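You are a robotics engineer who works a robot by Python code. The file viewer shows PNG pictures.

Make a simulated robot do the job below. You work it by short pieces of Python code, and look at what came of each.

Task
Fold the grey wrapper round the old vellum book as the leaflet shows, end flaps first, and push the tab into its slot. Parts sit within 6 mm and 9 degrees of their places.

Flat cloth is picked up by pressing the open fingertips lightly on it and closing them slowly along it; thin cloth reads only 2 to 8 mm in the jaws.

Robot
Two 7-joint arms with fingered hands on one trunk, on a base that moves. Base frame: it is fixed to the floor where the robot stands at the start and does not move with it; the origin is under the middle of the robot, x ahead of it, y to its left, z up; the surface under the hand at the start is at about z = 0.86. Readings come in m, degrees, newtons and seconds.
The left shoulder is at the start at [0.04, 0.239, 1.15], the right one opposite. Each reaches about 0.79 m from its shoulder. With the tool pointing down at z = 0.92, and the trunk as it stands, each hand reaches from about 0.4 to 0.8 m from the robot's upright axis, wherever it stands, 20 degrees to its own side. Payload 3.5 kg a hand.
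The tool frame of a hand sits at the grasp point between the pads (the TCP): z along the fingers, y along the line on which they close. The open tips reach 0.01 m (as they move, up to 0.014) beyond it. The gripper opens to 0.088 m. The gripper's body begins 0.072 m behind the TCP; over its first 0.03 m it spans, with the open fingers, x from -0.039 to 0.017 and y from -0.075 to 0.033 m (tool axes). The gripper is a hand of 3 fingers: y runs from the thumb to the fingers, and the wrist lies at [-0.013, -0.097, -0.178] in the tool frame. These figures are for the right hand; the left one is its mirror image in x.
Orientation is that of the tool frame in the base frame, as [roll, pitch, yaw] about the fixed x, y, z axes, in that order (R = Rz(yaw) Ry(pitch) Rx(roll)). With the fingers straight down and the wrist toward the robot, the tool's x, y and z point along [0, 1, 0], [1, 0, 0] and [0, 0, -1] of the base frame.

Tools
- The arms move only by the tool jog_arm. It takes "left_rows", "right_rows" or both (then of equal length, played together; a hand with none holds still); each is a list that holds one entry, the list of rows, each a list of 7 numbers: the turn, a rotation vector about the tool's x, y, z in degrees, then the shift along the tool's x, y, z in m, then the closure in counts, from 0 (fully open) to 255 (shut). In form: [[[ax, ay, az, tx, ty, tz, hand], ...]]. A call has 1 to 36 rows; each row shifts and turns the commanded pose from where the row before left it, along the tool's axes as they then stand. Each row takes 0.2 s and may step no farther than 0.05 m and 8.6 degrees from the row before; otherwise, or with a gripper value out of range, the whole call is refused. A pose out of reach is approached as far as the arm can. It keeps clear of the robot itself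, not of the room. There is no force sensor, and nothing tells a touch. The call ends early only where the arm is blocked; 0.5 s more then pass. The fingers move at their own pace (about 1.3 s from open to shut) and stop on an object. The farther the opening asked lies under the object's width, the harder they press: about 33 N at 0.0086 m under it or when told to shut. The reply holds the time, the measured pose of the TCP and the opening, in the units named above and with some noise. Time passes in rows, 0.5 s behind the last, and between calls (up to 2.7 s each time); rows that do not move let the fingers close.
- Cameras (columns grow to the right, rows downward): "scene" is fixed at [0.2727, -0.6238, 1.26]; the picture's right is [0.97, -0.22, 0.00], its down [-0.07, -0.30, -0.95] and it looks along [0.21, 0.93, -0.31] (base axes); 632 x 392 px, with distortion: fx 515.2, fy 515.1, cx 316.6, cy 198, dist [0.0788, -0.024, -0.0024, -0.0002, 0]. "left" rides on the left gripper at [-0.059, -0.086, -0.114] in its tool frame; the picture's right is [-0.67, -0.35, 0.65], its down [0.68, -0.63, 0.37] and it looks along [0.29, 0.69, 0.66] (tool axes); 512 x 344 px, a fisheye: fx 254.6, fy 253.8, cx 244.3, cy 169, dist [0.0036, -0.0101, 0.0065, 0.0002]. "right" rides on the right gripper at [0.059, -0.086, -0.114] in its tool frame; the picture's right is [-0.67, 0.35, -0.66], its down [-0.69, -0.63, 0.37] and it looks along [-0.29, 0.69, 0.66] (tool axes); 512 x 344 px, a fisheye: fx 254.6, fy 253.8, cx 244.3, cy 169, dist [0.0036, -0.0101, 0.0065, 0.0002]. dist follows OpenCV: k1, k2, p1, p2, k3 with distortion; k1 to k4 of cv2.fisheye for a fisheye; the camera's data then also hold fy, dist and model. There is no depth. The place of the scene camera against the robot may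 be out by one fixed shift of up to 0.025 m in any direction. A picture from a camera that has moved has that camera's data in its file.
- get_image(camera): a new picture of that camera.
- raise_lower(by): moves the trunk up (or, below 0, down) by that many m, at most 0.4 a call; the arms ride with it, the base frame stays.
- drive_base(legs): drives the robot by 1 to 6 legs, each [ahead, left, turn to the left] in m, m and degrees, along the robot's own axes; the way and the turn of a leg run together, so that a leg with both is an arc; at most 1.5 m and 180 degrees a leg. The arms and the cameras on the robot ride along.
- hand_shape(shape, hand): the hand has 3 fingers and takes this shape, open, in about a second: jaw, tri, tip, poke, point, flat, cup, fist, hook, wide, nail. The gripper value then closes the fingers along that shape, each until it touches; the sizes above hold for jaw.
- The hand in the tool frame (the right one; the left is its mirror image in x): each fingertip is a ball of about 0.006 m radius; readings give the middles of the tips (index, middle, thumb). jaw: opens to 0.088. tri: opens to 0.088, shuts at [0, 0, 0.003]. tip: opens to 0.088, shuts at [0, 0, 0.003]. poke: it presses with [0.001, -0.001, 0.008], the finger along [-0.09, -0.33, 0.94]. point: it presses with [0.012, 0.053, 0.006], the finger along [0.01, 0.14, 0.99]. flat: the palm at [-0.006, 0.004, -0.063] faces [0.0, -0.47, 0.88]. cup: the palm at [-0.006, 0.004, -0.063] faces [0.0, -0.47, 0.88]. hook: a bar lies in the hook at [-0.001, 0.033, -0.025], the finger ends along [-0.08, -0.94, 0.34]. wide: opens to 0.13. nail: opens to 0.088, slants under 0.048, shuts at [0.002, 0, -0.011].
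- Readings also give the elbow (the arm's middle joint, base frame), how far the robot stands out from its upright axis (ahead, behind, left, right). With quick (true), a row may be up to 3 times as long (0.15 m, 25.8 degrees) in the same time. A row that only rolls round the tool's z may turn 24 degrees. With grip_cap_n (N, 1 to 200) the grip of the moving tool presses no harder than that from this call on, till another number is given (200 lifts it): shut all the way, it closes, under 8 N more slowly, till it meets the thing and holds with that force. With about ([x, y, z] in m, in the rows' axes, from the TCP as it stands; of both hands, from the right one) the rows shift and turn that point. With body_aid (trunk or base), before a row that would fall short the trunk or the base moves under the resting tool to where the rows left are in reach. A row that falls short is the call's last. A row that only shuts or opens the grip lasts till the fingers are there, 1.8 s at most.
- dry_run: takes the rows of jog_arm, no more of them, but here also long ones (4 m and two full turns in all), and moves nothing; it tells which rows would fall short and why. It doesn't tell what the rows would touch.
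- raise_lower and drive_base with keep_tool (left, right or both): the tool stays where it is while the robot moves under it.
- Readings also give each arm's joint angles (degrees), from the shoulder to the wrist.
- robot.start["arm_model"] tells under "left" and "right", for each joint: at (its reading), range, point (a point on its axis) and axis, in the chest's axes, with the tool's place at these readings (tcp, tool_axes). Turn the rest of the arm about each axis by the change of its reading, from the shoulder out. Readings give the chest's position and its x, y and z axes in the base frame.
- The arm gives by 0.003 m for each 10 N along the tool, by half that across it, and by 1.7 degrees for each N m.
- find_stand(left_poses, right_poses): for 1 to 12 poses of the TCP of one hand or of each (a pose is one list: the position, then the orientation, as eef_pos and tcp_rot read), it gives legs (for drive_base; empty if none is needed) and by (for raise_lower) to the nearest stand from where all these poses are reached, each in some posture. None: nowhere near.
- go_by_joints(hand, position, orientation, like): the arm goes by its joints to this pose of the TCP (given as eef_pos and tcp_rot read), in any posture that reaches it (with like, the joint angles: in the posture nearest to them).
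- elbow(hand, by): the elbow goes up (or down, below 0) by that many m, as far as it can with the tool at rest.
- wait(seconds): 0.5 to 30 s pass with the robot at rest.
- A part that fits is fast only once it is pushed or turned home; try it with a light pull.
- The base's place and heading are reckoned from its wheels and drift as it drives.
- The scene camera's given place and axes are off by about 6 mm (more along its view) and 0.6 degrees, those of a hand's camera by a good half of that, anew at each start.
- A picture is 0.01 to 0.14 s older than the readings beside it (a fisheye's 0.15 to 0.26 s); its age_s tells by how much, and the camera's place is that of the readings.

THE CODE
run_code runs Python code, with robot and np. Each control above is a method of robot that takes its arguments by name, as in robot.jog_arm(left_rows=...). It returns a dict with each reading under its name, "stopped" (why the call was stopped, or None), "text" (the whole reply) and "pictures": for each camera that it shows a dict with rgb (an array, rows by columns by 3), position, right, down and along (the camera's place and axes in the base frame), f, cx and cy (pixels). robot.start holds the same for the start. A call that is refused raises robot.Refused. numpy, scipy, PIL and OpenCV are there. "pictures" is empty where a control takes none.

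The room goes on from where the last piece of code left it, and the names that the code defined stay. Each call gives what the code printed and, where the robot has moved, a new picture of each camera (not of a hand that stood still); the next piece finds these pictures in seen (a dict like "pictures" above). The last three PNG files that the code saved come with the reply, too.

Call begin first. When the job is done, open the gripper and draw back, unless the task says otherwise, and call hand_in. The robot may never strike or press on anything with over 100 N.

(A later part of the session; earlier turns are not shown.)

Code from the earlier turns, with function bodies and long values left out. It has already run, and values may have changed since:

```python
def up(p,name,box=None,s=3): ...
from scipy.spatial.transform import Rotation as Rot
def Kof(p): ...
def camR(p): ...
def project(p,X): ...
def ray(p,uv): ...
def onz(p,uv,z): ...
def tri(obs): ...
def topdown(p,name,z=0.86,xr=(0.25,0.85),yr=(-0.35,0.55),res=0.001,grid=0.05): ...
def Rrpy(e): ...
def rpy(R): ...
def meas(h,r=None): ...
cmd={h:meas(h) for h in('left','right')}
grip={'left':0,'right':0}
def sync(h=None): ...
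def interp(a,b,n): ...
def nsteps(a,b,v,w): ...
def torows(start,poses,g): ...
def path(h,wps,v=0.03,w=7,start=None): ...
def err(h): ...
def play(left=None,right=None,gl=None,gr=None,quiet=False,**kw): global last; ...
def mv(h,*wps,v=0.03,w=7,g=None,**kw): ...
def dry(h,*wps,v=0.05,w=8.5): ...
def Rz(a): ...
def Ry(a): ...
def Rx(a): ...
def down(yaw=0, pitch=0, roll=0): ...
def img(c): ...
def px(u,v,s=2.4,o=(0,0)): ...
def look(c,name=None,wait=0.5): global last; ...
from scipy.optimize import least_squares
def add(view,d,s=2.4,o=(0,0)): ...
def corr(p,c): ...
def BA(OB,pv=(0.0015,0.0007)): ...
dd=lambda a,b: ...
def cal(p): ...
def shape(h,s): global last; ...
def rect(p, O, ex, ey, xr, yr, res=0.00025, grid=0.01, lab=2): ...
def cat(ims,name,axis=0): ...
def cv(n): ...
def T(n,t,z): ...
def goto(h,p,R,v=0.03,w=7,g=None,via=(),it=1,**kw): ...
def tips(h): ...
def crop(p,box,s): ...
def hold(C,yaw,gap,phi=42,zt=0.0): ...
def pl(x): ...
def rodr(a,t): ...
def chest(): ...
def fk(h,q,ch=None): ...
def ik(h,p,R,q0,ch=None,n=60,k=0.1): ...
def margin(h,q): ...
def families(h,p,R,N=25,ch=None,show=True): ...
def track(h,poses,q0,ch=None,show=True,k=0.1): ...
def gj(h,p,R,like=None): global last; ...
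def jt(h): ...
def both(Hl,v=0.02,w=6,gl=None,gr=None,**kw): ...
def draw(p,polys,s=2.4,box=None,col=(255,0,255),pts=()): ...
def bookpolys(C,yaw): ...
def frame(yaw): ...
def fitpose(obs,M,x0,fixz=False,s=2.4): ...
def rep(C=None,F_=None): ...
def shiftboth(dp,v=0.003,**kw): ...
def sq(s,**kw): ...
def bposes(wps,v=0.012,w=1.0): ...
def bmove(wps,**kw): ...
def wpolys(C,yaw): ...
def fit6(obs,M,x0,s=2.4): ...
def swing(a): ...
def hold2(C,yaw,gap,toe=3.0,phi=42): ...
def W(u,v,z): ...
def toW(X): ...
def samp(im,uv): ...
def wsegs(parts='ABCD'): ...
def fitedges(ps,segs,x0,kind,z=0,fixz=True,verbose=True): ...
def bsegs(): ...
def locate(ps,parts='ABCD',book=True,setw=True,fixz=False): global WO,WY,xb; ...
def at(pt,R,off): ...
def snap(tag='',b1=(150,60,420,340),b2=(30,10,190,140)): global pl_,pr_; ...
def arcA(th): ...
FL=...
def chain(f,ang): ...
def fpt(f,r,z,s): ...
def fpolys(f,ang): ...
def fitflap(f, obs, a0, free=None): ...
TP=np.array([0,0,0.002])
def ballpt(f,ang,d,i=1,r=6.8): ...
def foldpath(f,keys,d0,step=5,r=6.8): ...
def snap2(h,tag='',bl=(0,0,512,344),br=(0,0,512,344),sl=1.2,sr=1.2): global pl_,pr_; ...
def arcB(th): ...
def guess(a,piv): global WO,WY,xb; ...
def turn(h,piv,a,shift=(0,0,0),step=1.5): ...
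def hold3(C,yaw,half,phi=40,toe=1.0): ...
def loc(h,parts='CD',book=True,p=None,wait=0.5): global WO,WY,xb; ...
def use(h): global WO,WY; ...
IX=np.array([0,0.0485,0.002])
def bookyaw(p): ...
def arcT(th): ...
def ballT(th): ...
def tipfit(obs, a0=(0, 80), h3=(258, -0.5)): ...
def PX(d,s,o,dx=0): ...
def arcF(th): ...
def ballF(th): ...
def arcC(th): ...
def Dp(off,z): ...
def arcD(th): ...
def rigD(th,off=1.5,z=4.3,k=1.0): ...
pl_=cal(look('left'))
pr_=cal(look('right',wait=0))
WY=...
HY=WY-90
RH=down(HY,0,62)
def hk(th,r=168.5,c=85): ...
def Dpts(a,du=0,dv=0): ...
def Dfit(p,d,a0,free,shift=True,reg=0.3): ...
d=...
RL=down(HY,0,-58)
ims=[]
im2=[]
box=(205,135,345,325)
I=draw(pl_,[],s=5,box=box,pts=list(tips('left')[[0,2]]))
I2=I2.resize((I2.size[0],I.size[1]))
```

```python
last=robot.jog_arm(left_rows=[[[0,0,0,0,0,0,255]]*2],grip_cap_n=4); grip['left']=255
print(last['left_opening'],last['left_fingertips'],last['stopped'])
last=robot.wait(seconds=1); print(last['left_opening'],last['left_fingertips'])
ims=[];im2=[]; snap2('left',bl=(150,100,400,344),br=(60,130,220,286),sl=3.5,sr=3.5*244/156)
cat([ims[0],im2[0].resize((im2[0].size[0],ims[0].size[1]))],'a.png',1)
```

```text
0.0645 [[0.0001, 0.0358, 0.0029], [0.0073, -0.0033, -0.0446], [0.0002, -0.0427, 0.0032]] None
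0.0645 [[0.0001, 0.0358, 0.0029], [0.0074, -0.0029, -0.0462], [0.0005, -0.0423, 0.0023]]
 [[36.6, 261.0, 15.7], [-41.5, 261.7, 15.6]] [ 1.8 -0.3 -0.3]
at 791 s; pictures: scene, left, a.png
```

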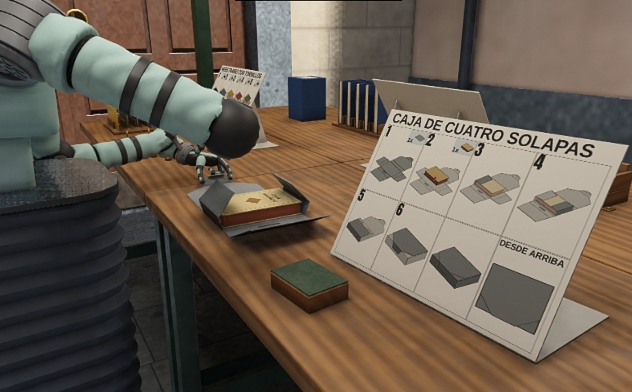

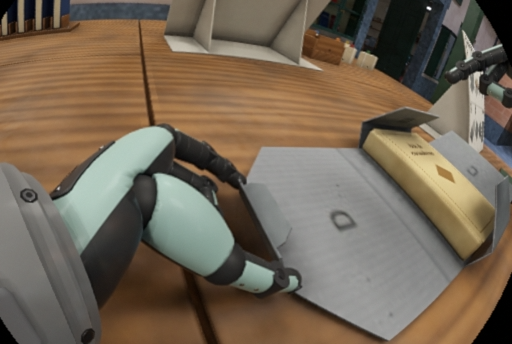

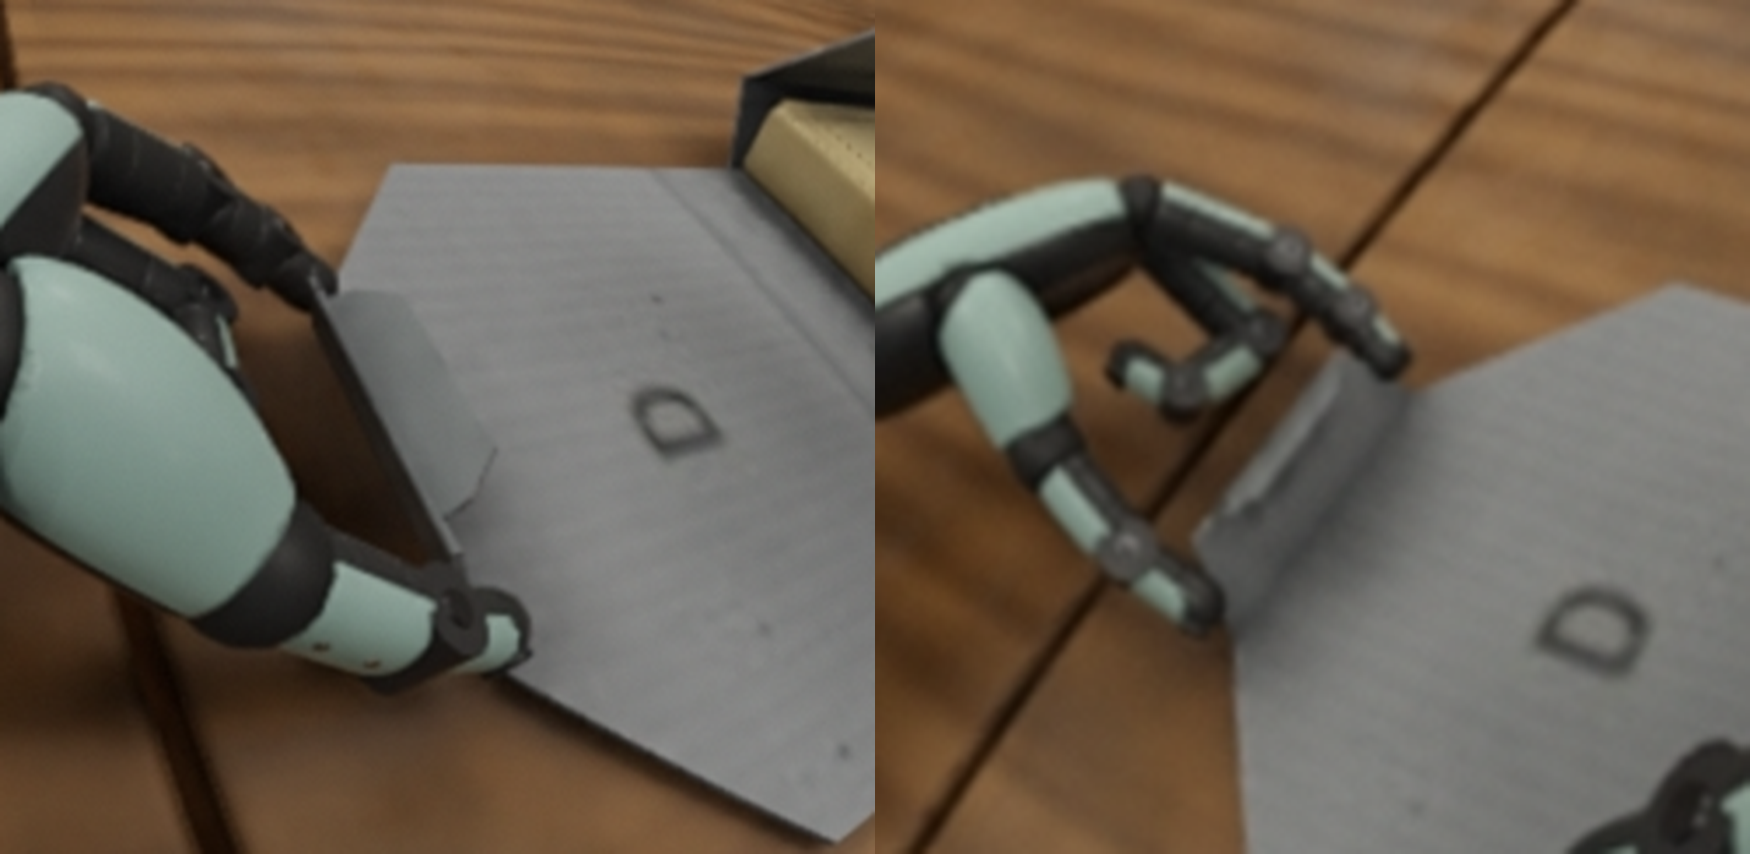

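```python
use('right'); mv('right',at(W(20,20,150),down(HY,0,35),IX),v=0.03,w=8)
use('left'); sync('left')
def frontT(a,dv=-5):
    P=chain('D',a); t=sum(a[:3]); ax=frame(WY)[:,0]
    return W(0,P[2][0]+dv,P[2][1]),Rot.from_rotvec(ax*np.radians(t)).as_matrix()
a0=(0,1.5,62,84); o,Q=frontT(a0); p,R=cmd['left']; GD=(Q.T@(p-o),Q.T@R)
def Dh(a):
    o,Q=frontT(a); return (o+Q@GD[0],Q@GD[1])
def Dpath(a,b,step=2):
    a=np.array(a,float);b=np.array(b,float); n=int(np.ceil(max(np.abs(b-a)[:2].sum()/step,abs(b[2]-a[2])/5,1)))
    return [Dh(a+(b-a)*i/n) for i in range(1,n+1)]
ims=[];im2=[]
a1=(4,20,62,84)
mv('left',*Dpath(a0,a1),v=0.008); snap2('left',sl=1.8,sr=1.8)
cat([ims[0],im2[0]],'a.png',1)
```

```text
right t 794.2 [0.3426, 0.5062, 1.0157] [-179.7, -35.2, 105.5] open 0.0757 err [ 0.0012 -0.0012  0.0016] [ 0.1  0.3 -0. ]
left t 797.2 [0.309, 0.731, 0.9406] [179.7, 35.8, 105.8] open 0.0244 err [-0.0011 -0.001  -0.    ] [-0.1 -0.2  0.2]
 [[12.3, 241.4, 75.2], [-26.7, 242.1, 75.5]] [-1.3 -0.7  0. ]
at 797 s; pictures: scene, right, left, a.png
```

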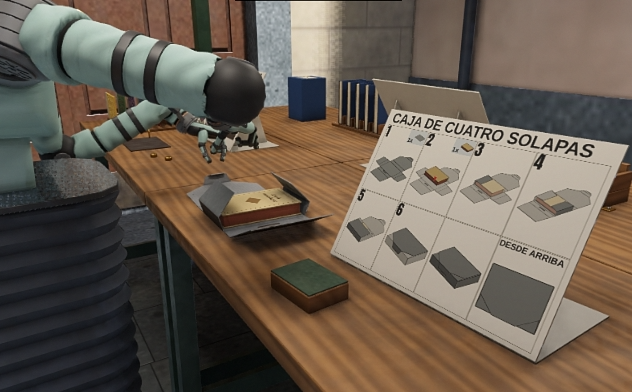

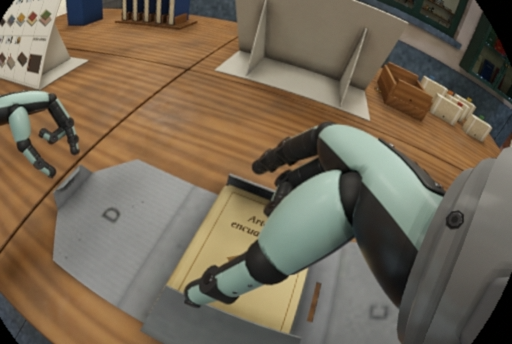

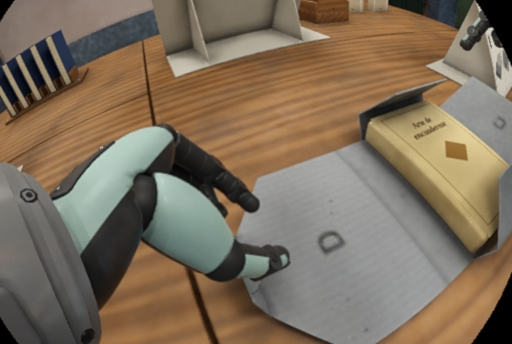

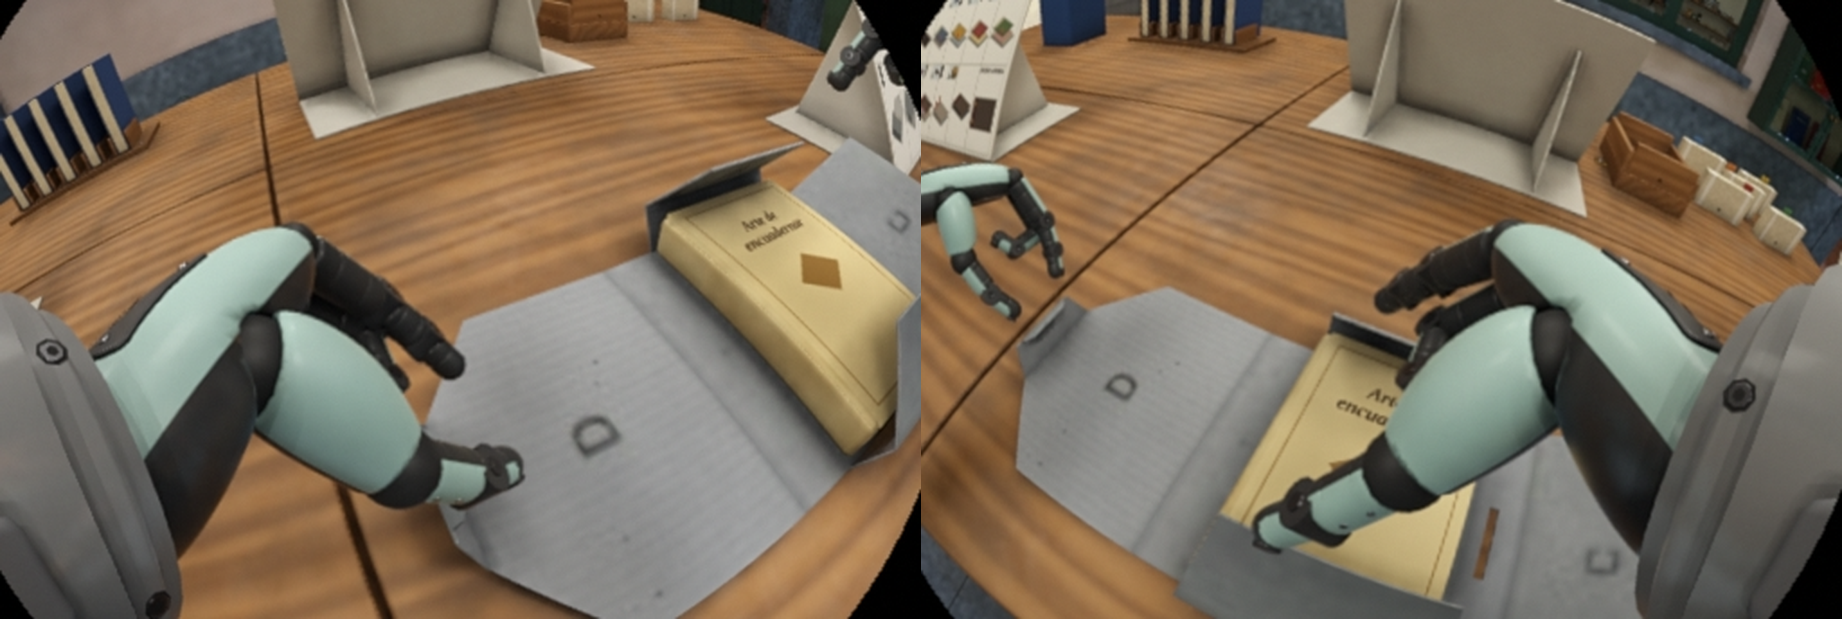

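```python
last=robot.jog_arm(left_rows=[[[0,0,0,0,0,0,0]]],grip_cap_n=200); grip['left']=0
use('left')
mv('left',at(W(0,310,70),RL,TP),v=0.02); goto('left',*at(W(0,320,35),RL,TP))
ims=[];im2=[]; snap2('left')
box=(270,140,450,330)
I1=draw(pl_,[[x+W(0,-5,0)-W(0,0,0) for x in P] for P in fpolys('D',(0,2,62,84))],s=5,box=box); I2=crop(pl_,box,5)
cat([I1,I2],'a.png',1)
```

```text
left t 805.9 [0.2903, 0.7973, 0.9338] [179.0, 58.0, 104.9] open 0.0818 err [-0.0009  0.0007  0.0002] [ 0.1 -0.5  0.1]
left t 807.2 [0.2888, 0.8073, 0.8992] [-179.9, 58.0, 105.7] open 0.0818 err [0.0003 0.0011 0.0006] [-0.   0.1 -0.1]
 [[49.8, 320.9, 36.4], [-49.7, 321.5, 36.2]] [0.6 1.  0.6]
at 807 s; pictures: scene, left, a.png
```

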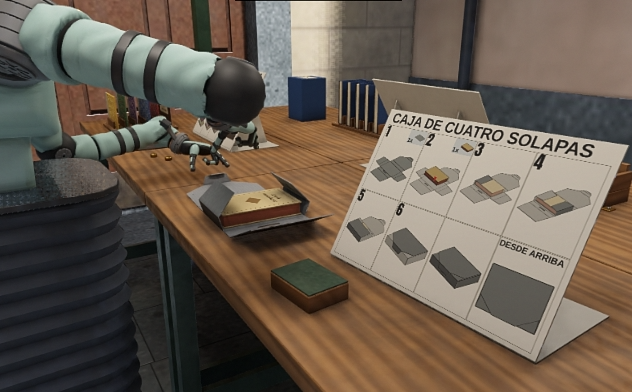

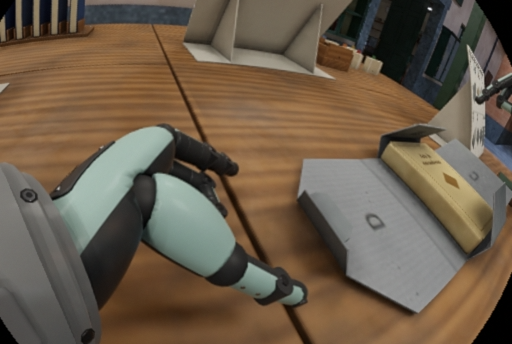

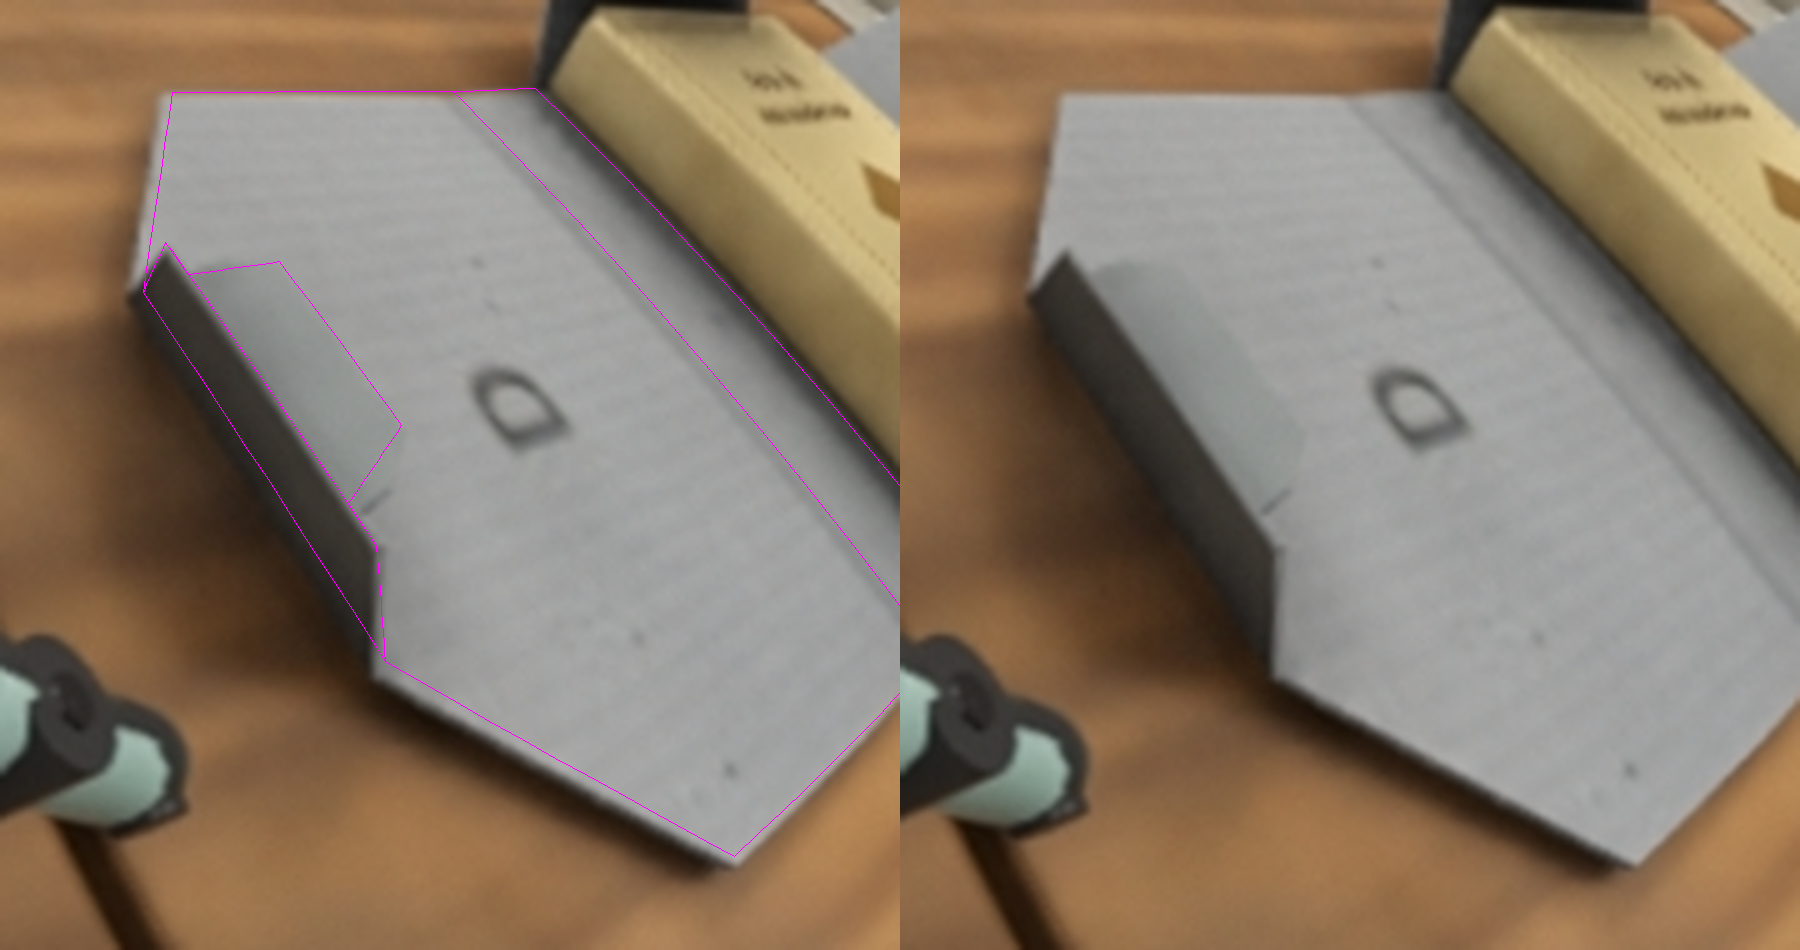

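```python
d=PX({'s+':(162,95),'s-':(737,867),'h3+':(128,297),'h3-':(374,680),'h4+':(167,248),'h4-':(379,548),'e-':(405,440),'h2+':(447,100),'h1+':(540,93)},5,(270,140))
Dfit(pl_,d,(0,2,70,92),[0,1,2,3],reg=0.1)
Dfit(pl_,d,(0,2,70,92),[1,2,3],reg=0.1)
```

```text
D [-0.3  2.6 66.9 91.3] shift [-1.7 -1.3] rms 0.73 [[71.7, -1.0], [111.7, -1.2], [259.0, 4.7], [268.0, 28.4], [255.8, 32.7]]
D [ 0.   2.2 67.1 91.3] shift [-1.7 -1.3] rms 0.73 [[71.7, -1.0], [111.7, -1.0], [259.1, 4.7], [268.0, 28.4], [255.8, 32.7]]
at 807 s; pictures: none, as the robot has not moved
```

```python
use('left'); mv('left',at(W(-1.5,285,14),RL,TP),v=0.015); goto('left',*at(W(-1.5,270,7),RL,TP),v=0.008)
use('right')
mv('right',at(W(0,150,130),down(HY,0,50),IX),at(W(0,200,80),RH,IX),at(W(0,225,25),RH,IX),v=0.03,w=8)
ims=[];im2=[]
KW=dict(bl=(220,140,390,320),br=(170,90,350,270),sl=3.3,sr=3.3)
goto('right',*at(W(0,244,17),RH,IX),v=0.006); snap2('right',**KW)
goto('right',*at(W(0,251,18),RH,IX),v=0.004); snap2('right',**KW)
cat(ims,'a.png',1); cat(im2,'b.png',1)
```

```text
left t 810.4 [0.2975, 0.7733, 0.876] [-179.9, 58.0, 105.7] open 0.0818 err [ 0.001   0.0012 -0.0016] [-0.   0.1 -0.1]
left t 812.2 [0.302, 0.7574, 0.8705] [179.7, 57.5, 105.5] open 0.0818 err [ 0.0014 -0.0002 -0.0001] [ 0.5 -0.   0.1]
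right t 814.9 [0.2666, 0.698, 0.8876] [-179.8, -61.7, 105.4] open 0.0757 err [-0.0007 -0.001  -0.0008] [-0.3  0.  -0.1]
right t 816.7 [0.2639, 0.719, 0.8798] [179.8, -62.1, 106.0] open 0.0757 err [ 0.0017  0.0017 -0.0006] [ 0.1 -0.1  0.1]
 [[2.9, 244.8, 17.4], [-96.2, 244.1, 16.7]] [ 2.1  1.2 -0.6]
right t 818.0 [0.2609, 0.7239, 0.8796] [179.9, -62.0, 105.3] open 0.0757 err [ 0.0006 -0.0001 -0.0018] [ 0.  -0.  -0.5]
 [[1.4, 249.8, 17.2], [-97.7, 250.2, 16.5]] [ 0.6 -0.3 -1.8]
at 818 s; pictures: scene, right, left, a.png, b.png
```

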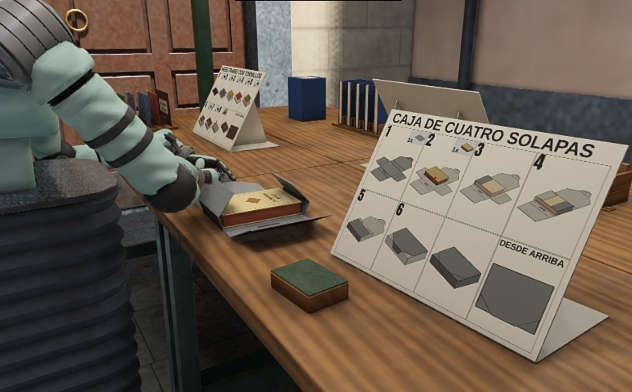

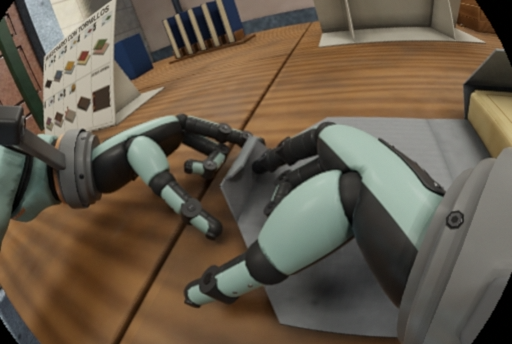

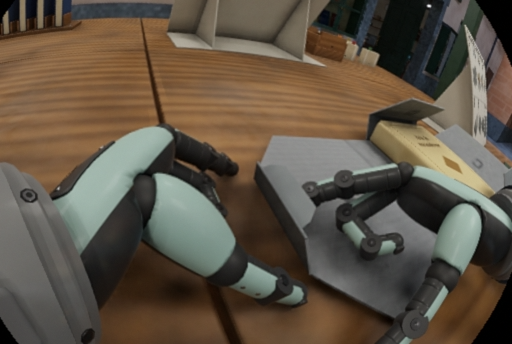

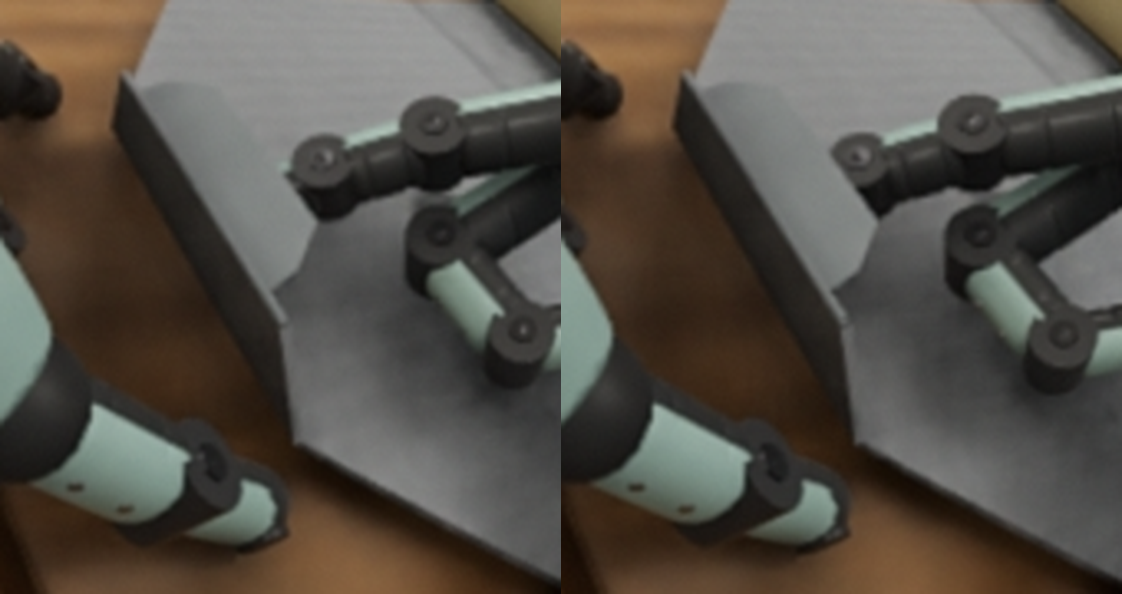

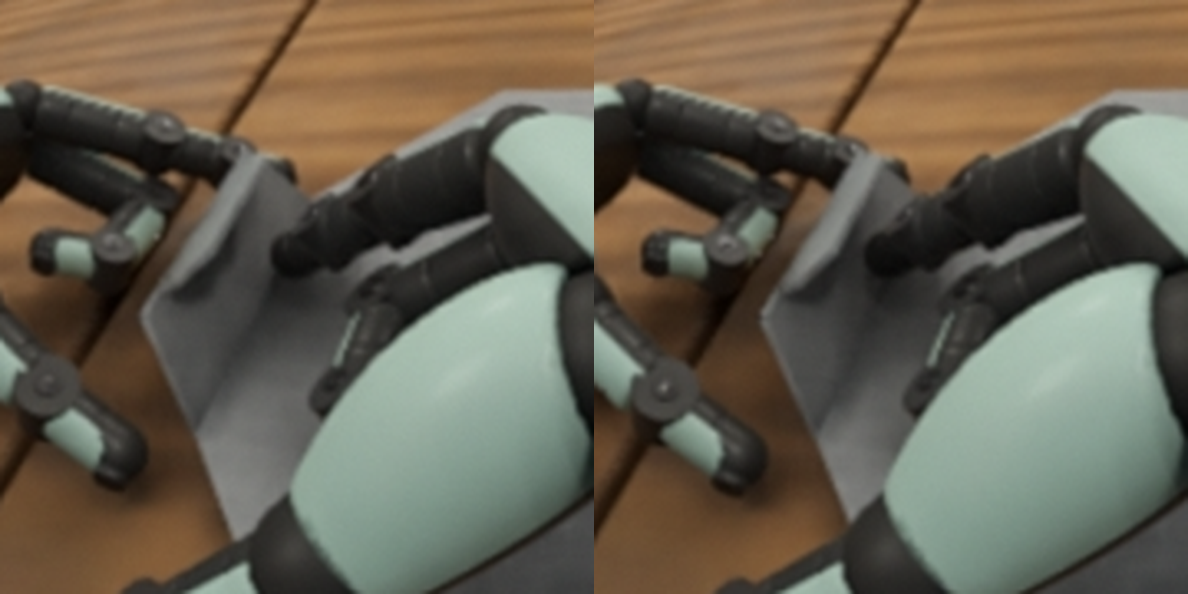

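```python
ims=[];im2=[]
KW=dict(bl=(200,110,400,320),br=(150,70,350,280),sl=2.8,sr=2.8)
use('right'); mv('right',*[hk(t,r=170) for t in np.arange(0,10.1,1)],v=0.004); snap2('right',**KW)
use('left'); mv('left',at(W(-1.5,241,6.5),RL,TP),v=0.005); snap2('left',**KW)
cat(ims,'a.png',1); cat(im2,'b.png',1)
```

```text
right t 822.8 [0.2618, 0.721, 0.9069] [-179.1, -71.9, 104.4] open 0.0757 err [ 0.0007  0.     -0.003 ] [-0.2  0.2 -0.4]
 [[1.5, 246.8, 44.4], [-97.7, 247.2, 44.3]] [ 0.7 -0.2 -3. ]
left t 825.2 [0.3093, 0.7307, 0.8705] [179.9, 57.6, 105.7] open 0.0818 err [0.0009 0.001  0.0004] [0.4 0.1 0.1]
 [[48.8, 241.8, 7.8], [-50.7, 242.1, 7.4]] [1.1 0.7 0.4]
at 825 s; pictures: scene, right, left, a.png, b.png
```

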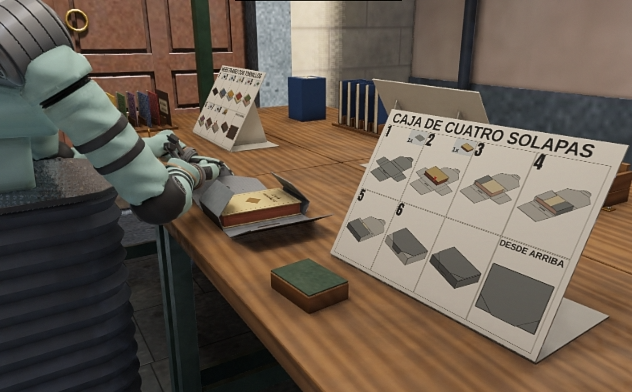

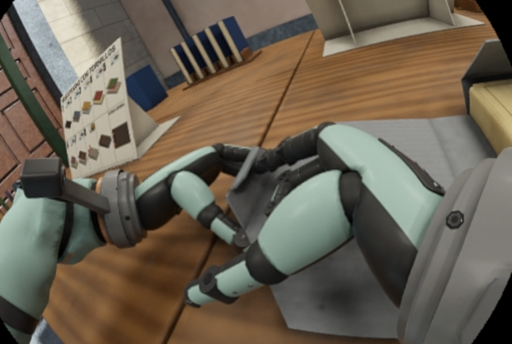

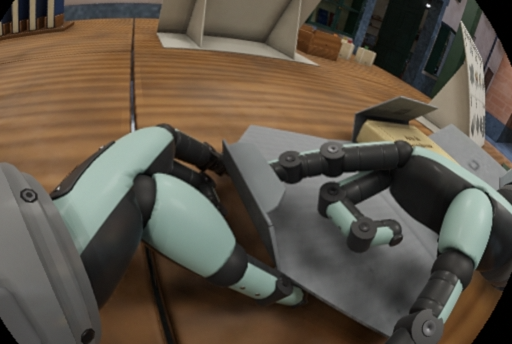

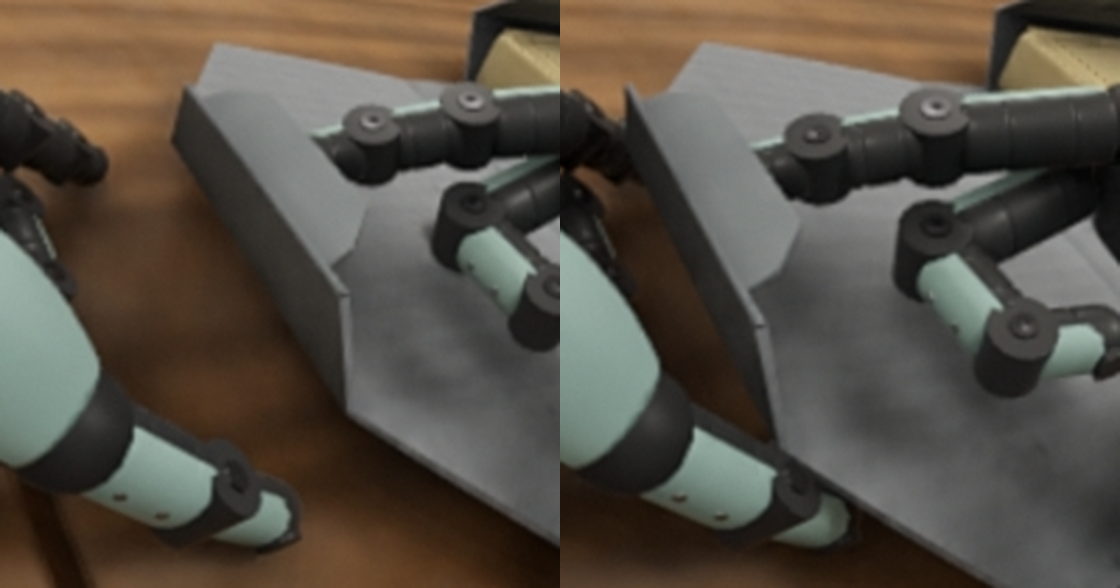

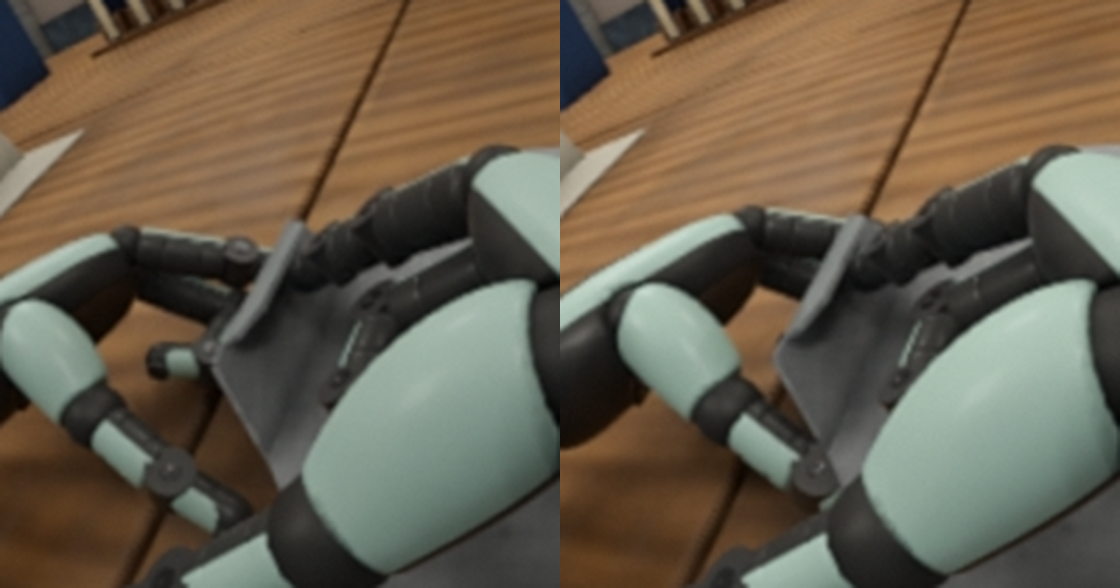

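```python
ims=[];im2=[]
def la(th,r=127,c=112): t=np.radians(th); return at(W(-1.5,c+r*np.cos(t),-1+r*np.sin(t)),RL,TP)
use('left'); mv('left',la(6,128.5),v=0.003)
use('right'); R72=down(HY,0,72)
mv('right',at(W(0,225,44),R72,IX),v=0.006); mv('right',at(W(0,190,80),down(HY,0,62),IX),at(W(10,100,135),down(HY,0,45),IX),at(W(20,10,150),down(HY,0,35),IX),v=0.025)
snap2('left',sl=1.2,sr=1.2)
use('left'); mv('left',*[la(t) for t in range(8,43,2)],v=0.008); snap2('left',sl=1.2,sr=1.2)
cat(ims,'a.png',1); cat(im2,'b.png',1)
```

```text
left t 828.4 [0.3109, 0.7295, 0.8758] [179.9, 57.6, 105.6] open 0.0759 err [ 0.0022  0.0009 -0.0002] [0.4 0.1 0. ]
right t 829.7 [0.2673, 0.6995, 0.905] [-179.4, -71.9, 104.7] open 0.0757 err [-0.      0.0007 -0.0021] [-0.1  0.2 -0.4]
right t 833.4 [0.3445, 0.4976, 1.0118] [-179.6, -35.1, 105.2] open 0.0757 err [ 0.0004 -0.0002 -0.0023] [ 0.   0.3 -0.2]
 [[49.5, 239.5, 14.2], [-50.6, 240.4, 13.8]] [0.9 0.6 0.9]
left t 838.2 [0.3185, 0.6967, 0.9459] [179.7, 57.5, 105.3] open 0.0763 err [ 0.0007  0.0003 -0.0016] [ 0.5 -0.  -0.1]
 [[48.5, 206.3, 83.3], [-51.3, 206.8, 81.6]] [ 0.8  0.1 -1.6]
at 838 s; pictures: scene, right, left, a.png, b.png
```

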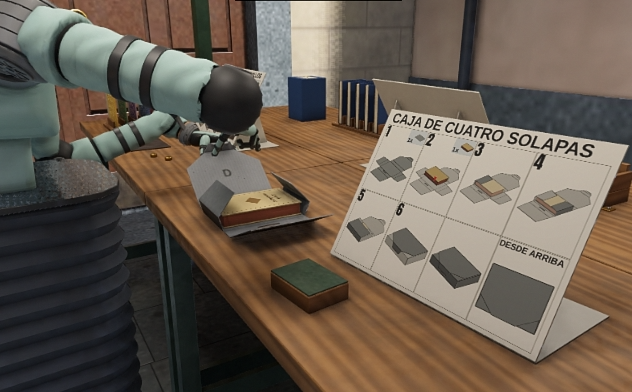

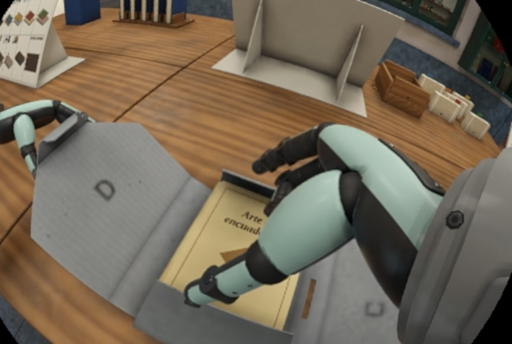

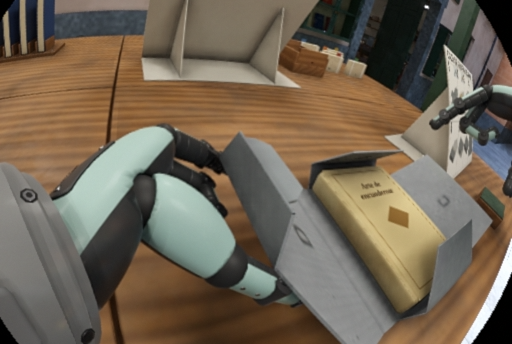

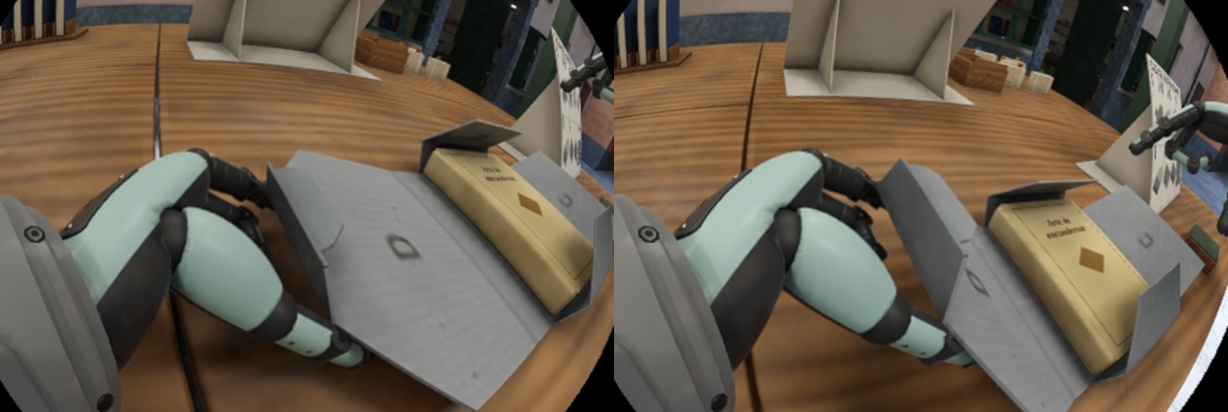

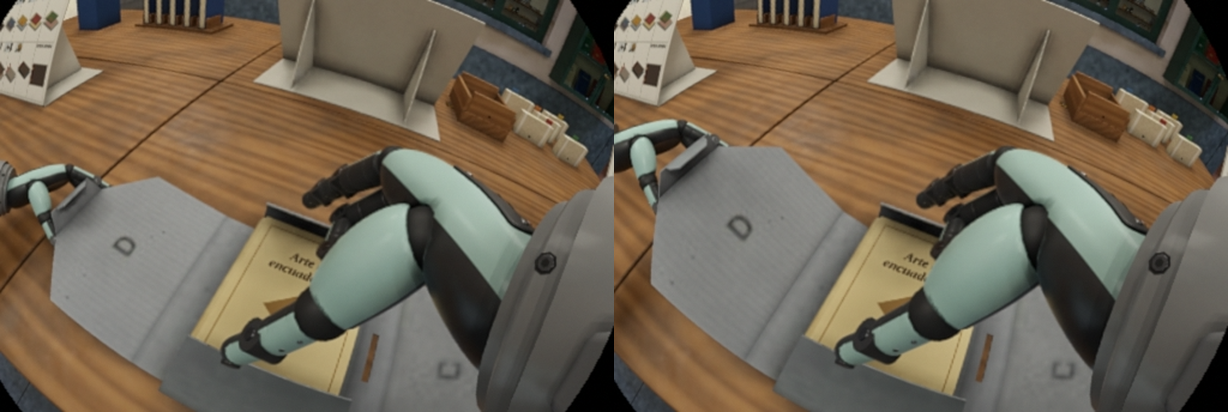

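```python
ims=[];im2=[]
use('left'); mv('left',*[la(t) for t in range(44,61,2)],v=0.008); snap2('left',sl=1.2,sr=1.2)
mv('left',*[la(t,129) for t in range(58,31,-2)],v=0.01); snap2('left',sl=1.2,sr=1.2)
mv('left',*[la(t,131) for t in range(30,17,-2)],v=0.01); snap2('left',sl=1.2,sr=1.2)
cat(ims,'a.png',1); cat(im2,'b.png',1)
```

```text
left t 842.3 [0.3261, 0.6668, 0.97] [179.9, 57.5, 105.5] open 0.0721 err [-0.      0.0001 -0.0025] [ 0.5  0.1 -0.1]
 [[47.7, 175.5, 107.3], [-46.1, 176.7, 107.0]] [ 0.   0.1 -2.5]
left t 845.6 [0.3133, 0.7114, 0.9307] [179.9, 57.5, 105.5] open 0.0767 err [-0.0004  0.0006 -0.0002] [ 0.5  0.1 -0.1]
 [[47.5, 221.9, 68.0], [-51.8, 222.7, 67.8]] [-0.2  0.7 -0.2]
left t 847.6 [0.3104, 0.7271, 0.902] [179.7, 57.5, 105.4] open 0.0767 err [ 0.0008  0.0016 -0.001 ] [ 0.5 -0.  -0. ]
 [[48.9, 237.9, 39.4], [-50.4, 238.6, 39.0]] [ 1.2  1.3 -1. ]
at 848 s; pictures: scene, left, a.png, b.png
```

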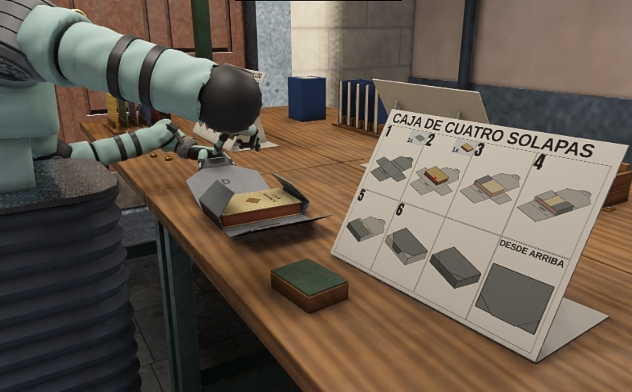

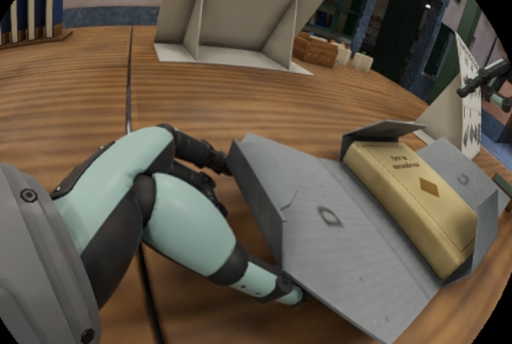

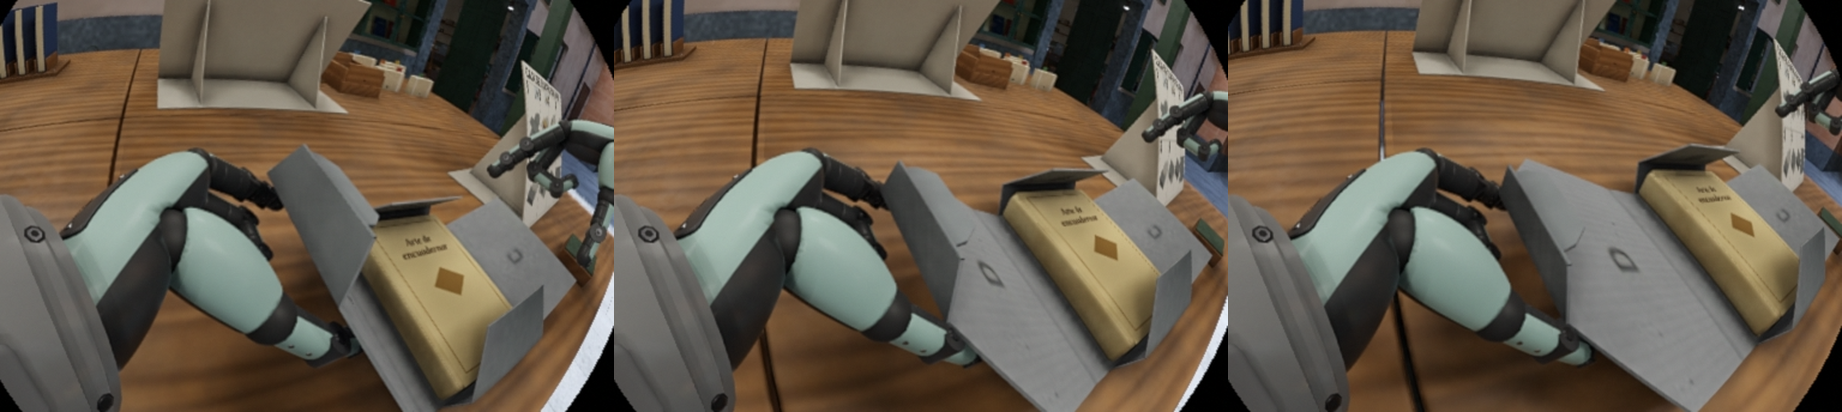

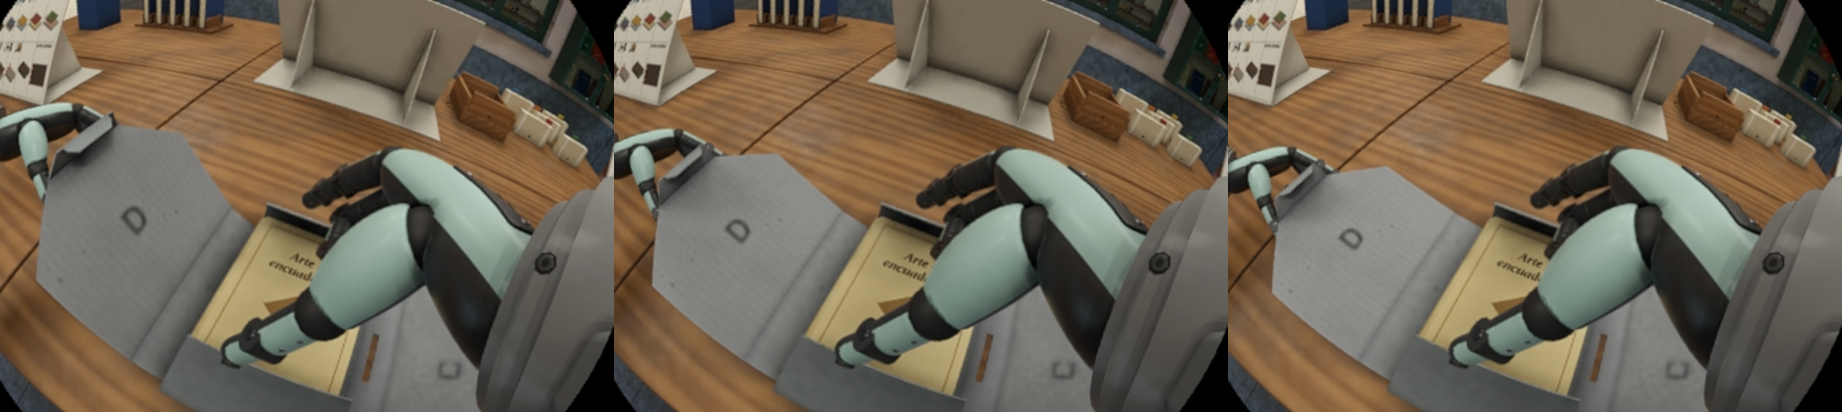

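```python
ims=[];im2=[]
use('left'); snap2('left',sl=1.2,sr=1.2)
mv('left',*[la(t,131) for t in (16,14)],v=0.01); snap2('left',sl=1.2,sr=1.2)
mv('left',*[la(t,131) for t in (12,10)],v=0.01); snap2('left',sl=1.2,sr=1.2)
cat(ims,'a.png',1); cat(im2,'b.png',1)
```

```text
[[48.9, 237.9, 39.4], [-50.4, 238.6, 39.0]] [ 1.2  1.3 -1. ]
left t 850.7 [0.3105, 0.7284, 0.8938] [179.9, 57.5, 105.6] open 0.0767 err [ 0.0016  0.0005 -0.0005] [0.5 0.1 0. ]
 [[49.4, 239.1, 31.1], [-49.9, 239.8, 30.9]] [ 1.7  0.  -0.5]
left t 851.5 [0.3083, 0.7306, 0.8847] [179.8, 57.7, 105.6] open 0.0767 err [-0.0001  0.0009 -0.0006] [ 0.3 -0.   0.1]
 [[47.8, 241.9, 22.0], [-51.5, 242.4, 21.8]] [ 0.1  0.9 -0.6]
at 852 s; pictures: scene, left, a.png, b.png
```

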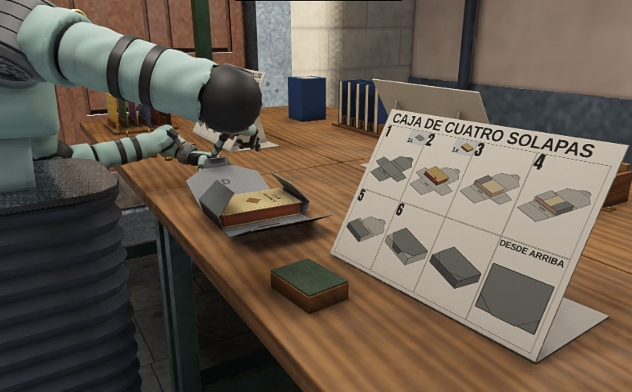

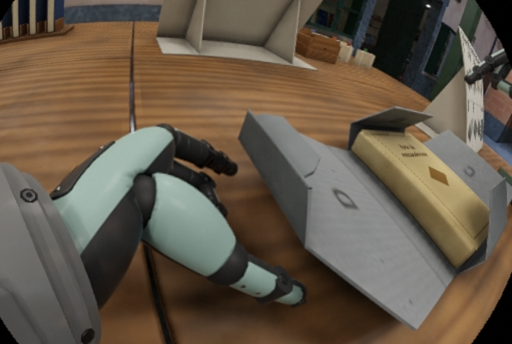

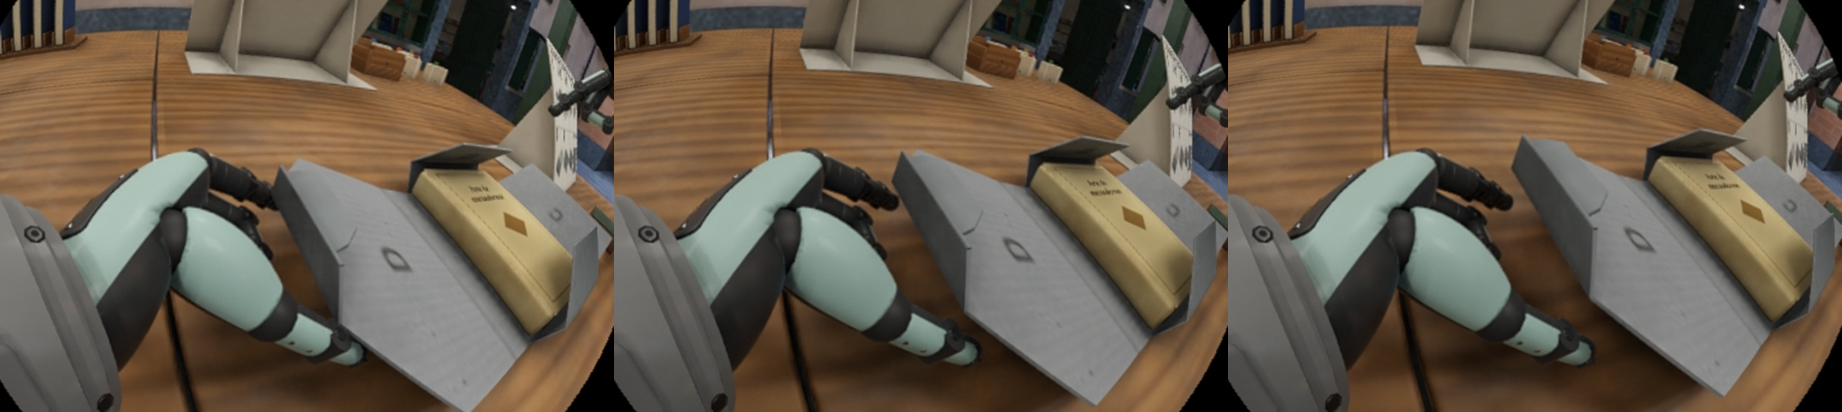

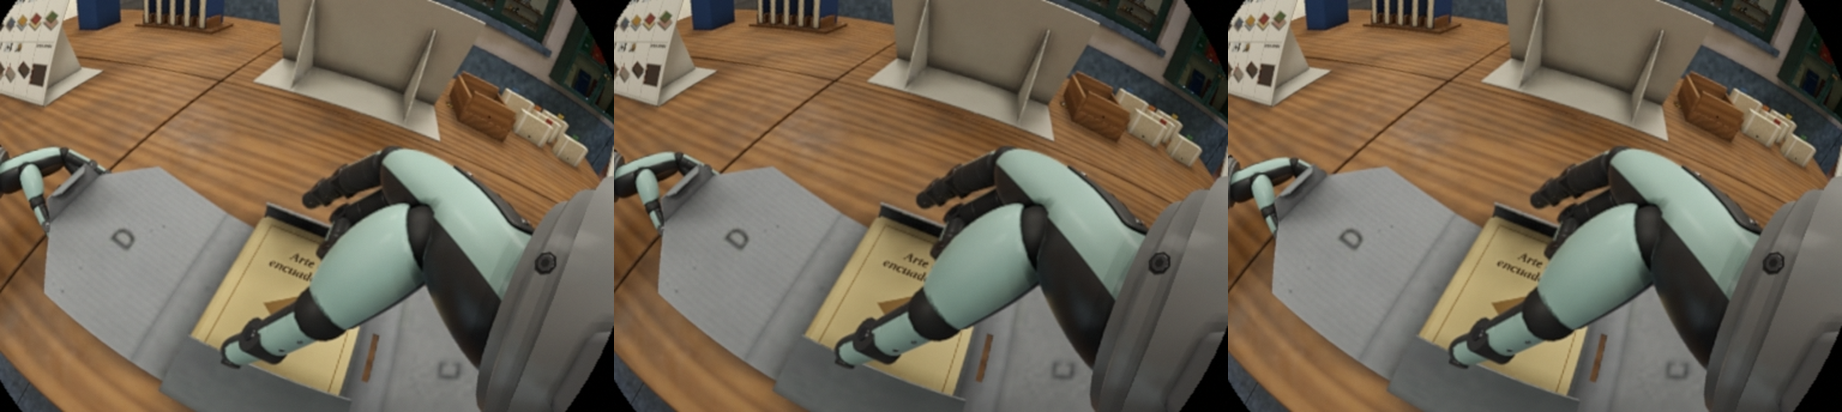

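```python
box=(230,95,470,335); 
cat([draw(pl_,fpolys('D',(0,24,67,91)),s=4,box=box),crop(pl_,box,4)],'a.png',1)
box2=(15,110,225,320); use('right'); cat([draw(pr_,fpolys('D',(0,24,67,91)),s=4.5,box=box2),crop(pr_,box2,4.5)],'b.png',1); use('left')
```

```text
at 852 s; pictures: a.png, b.png
```

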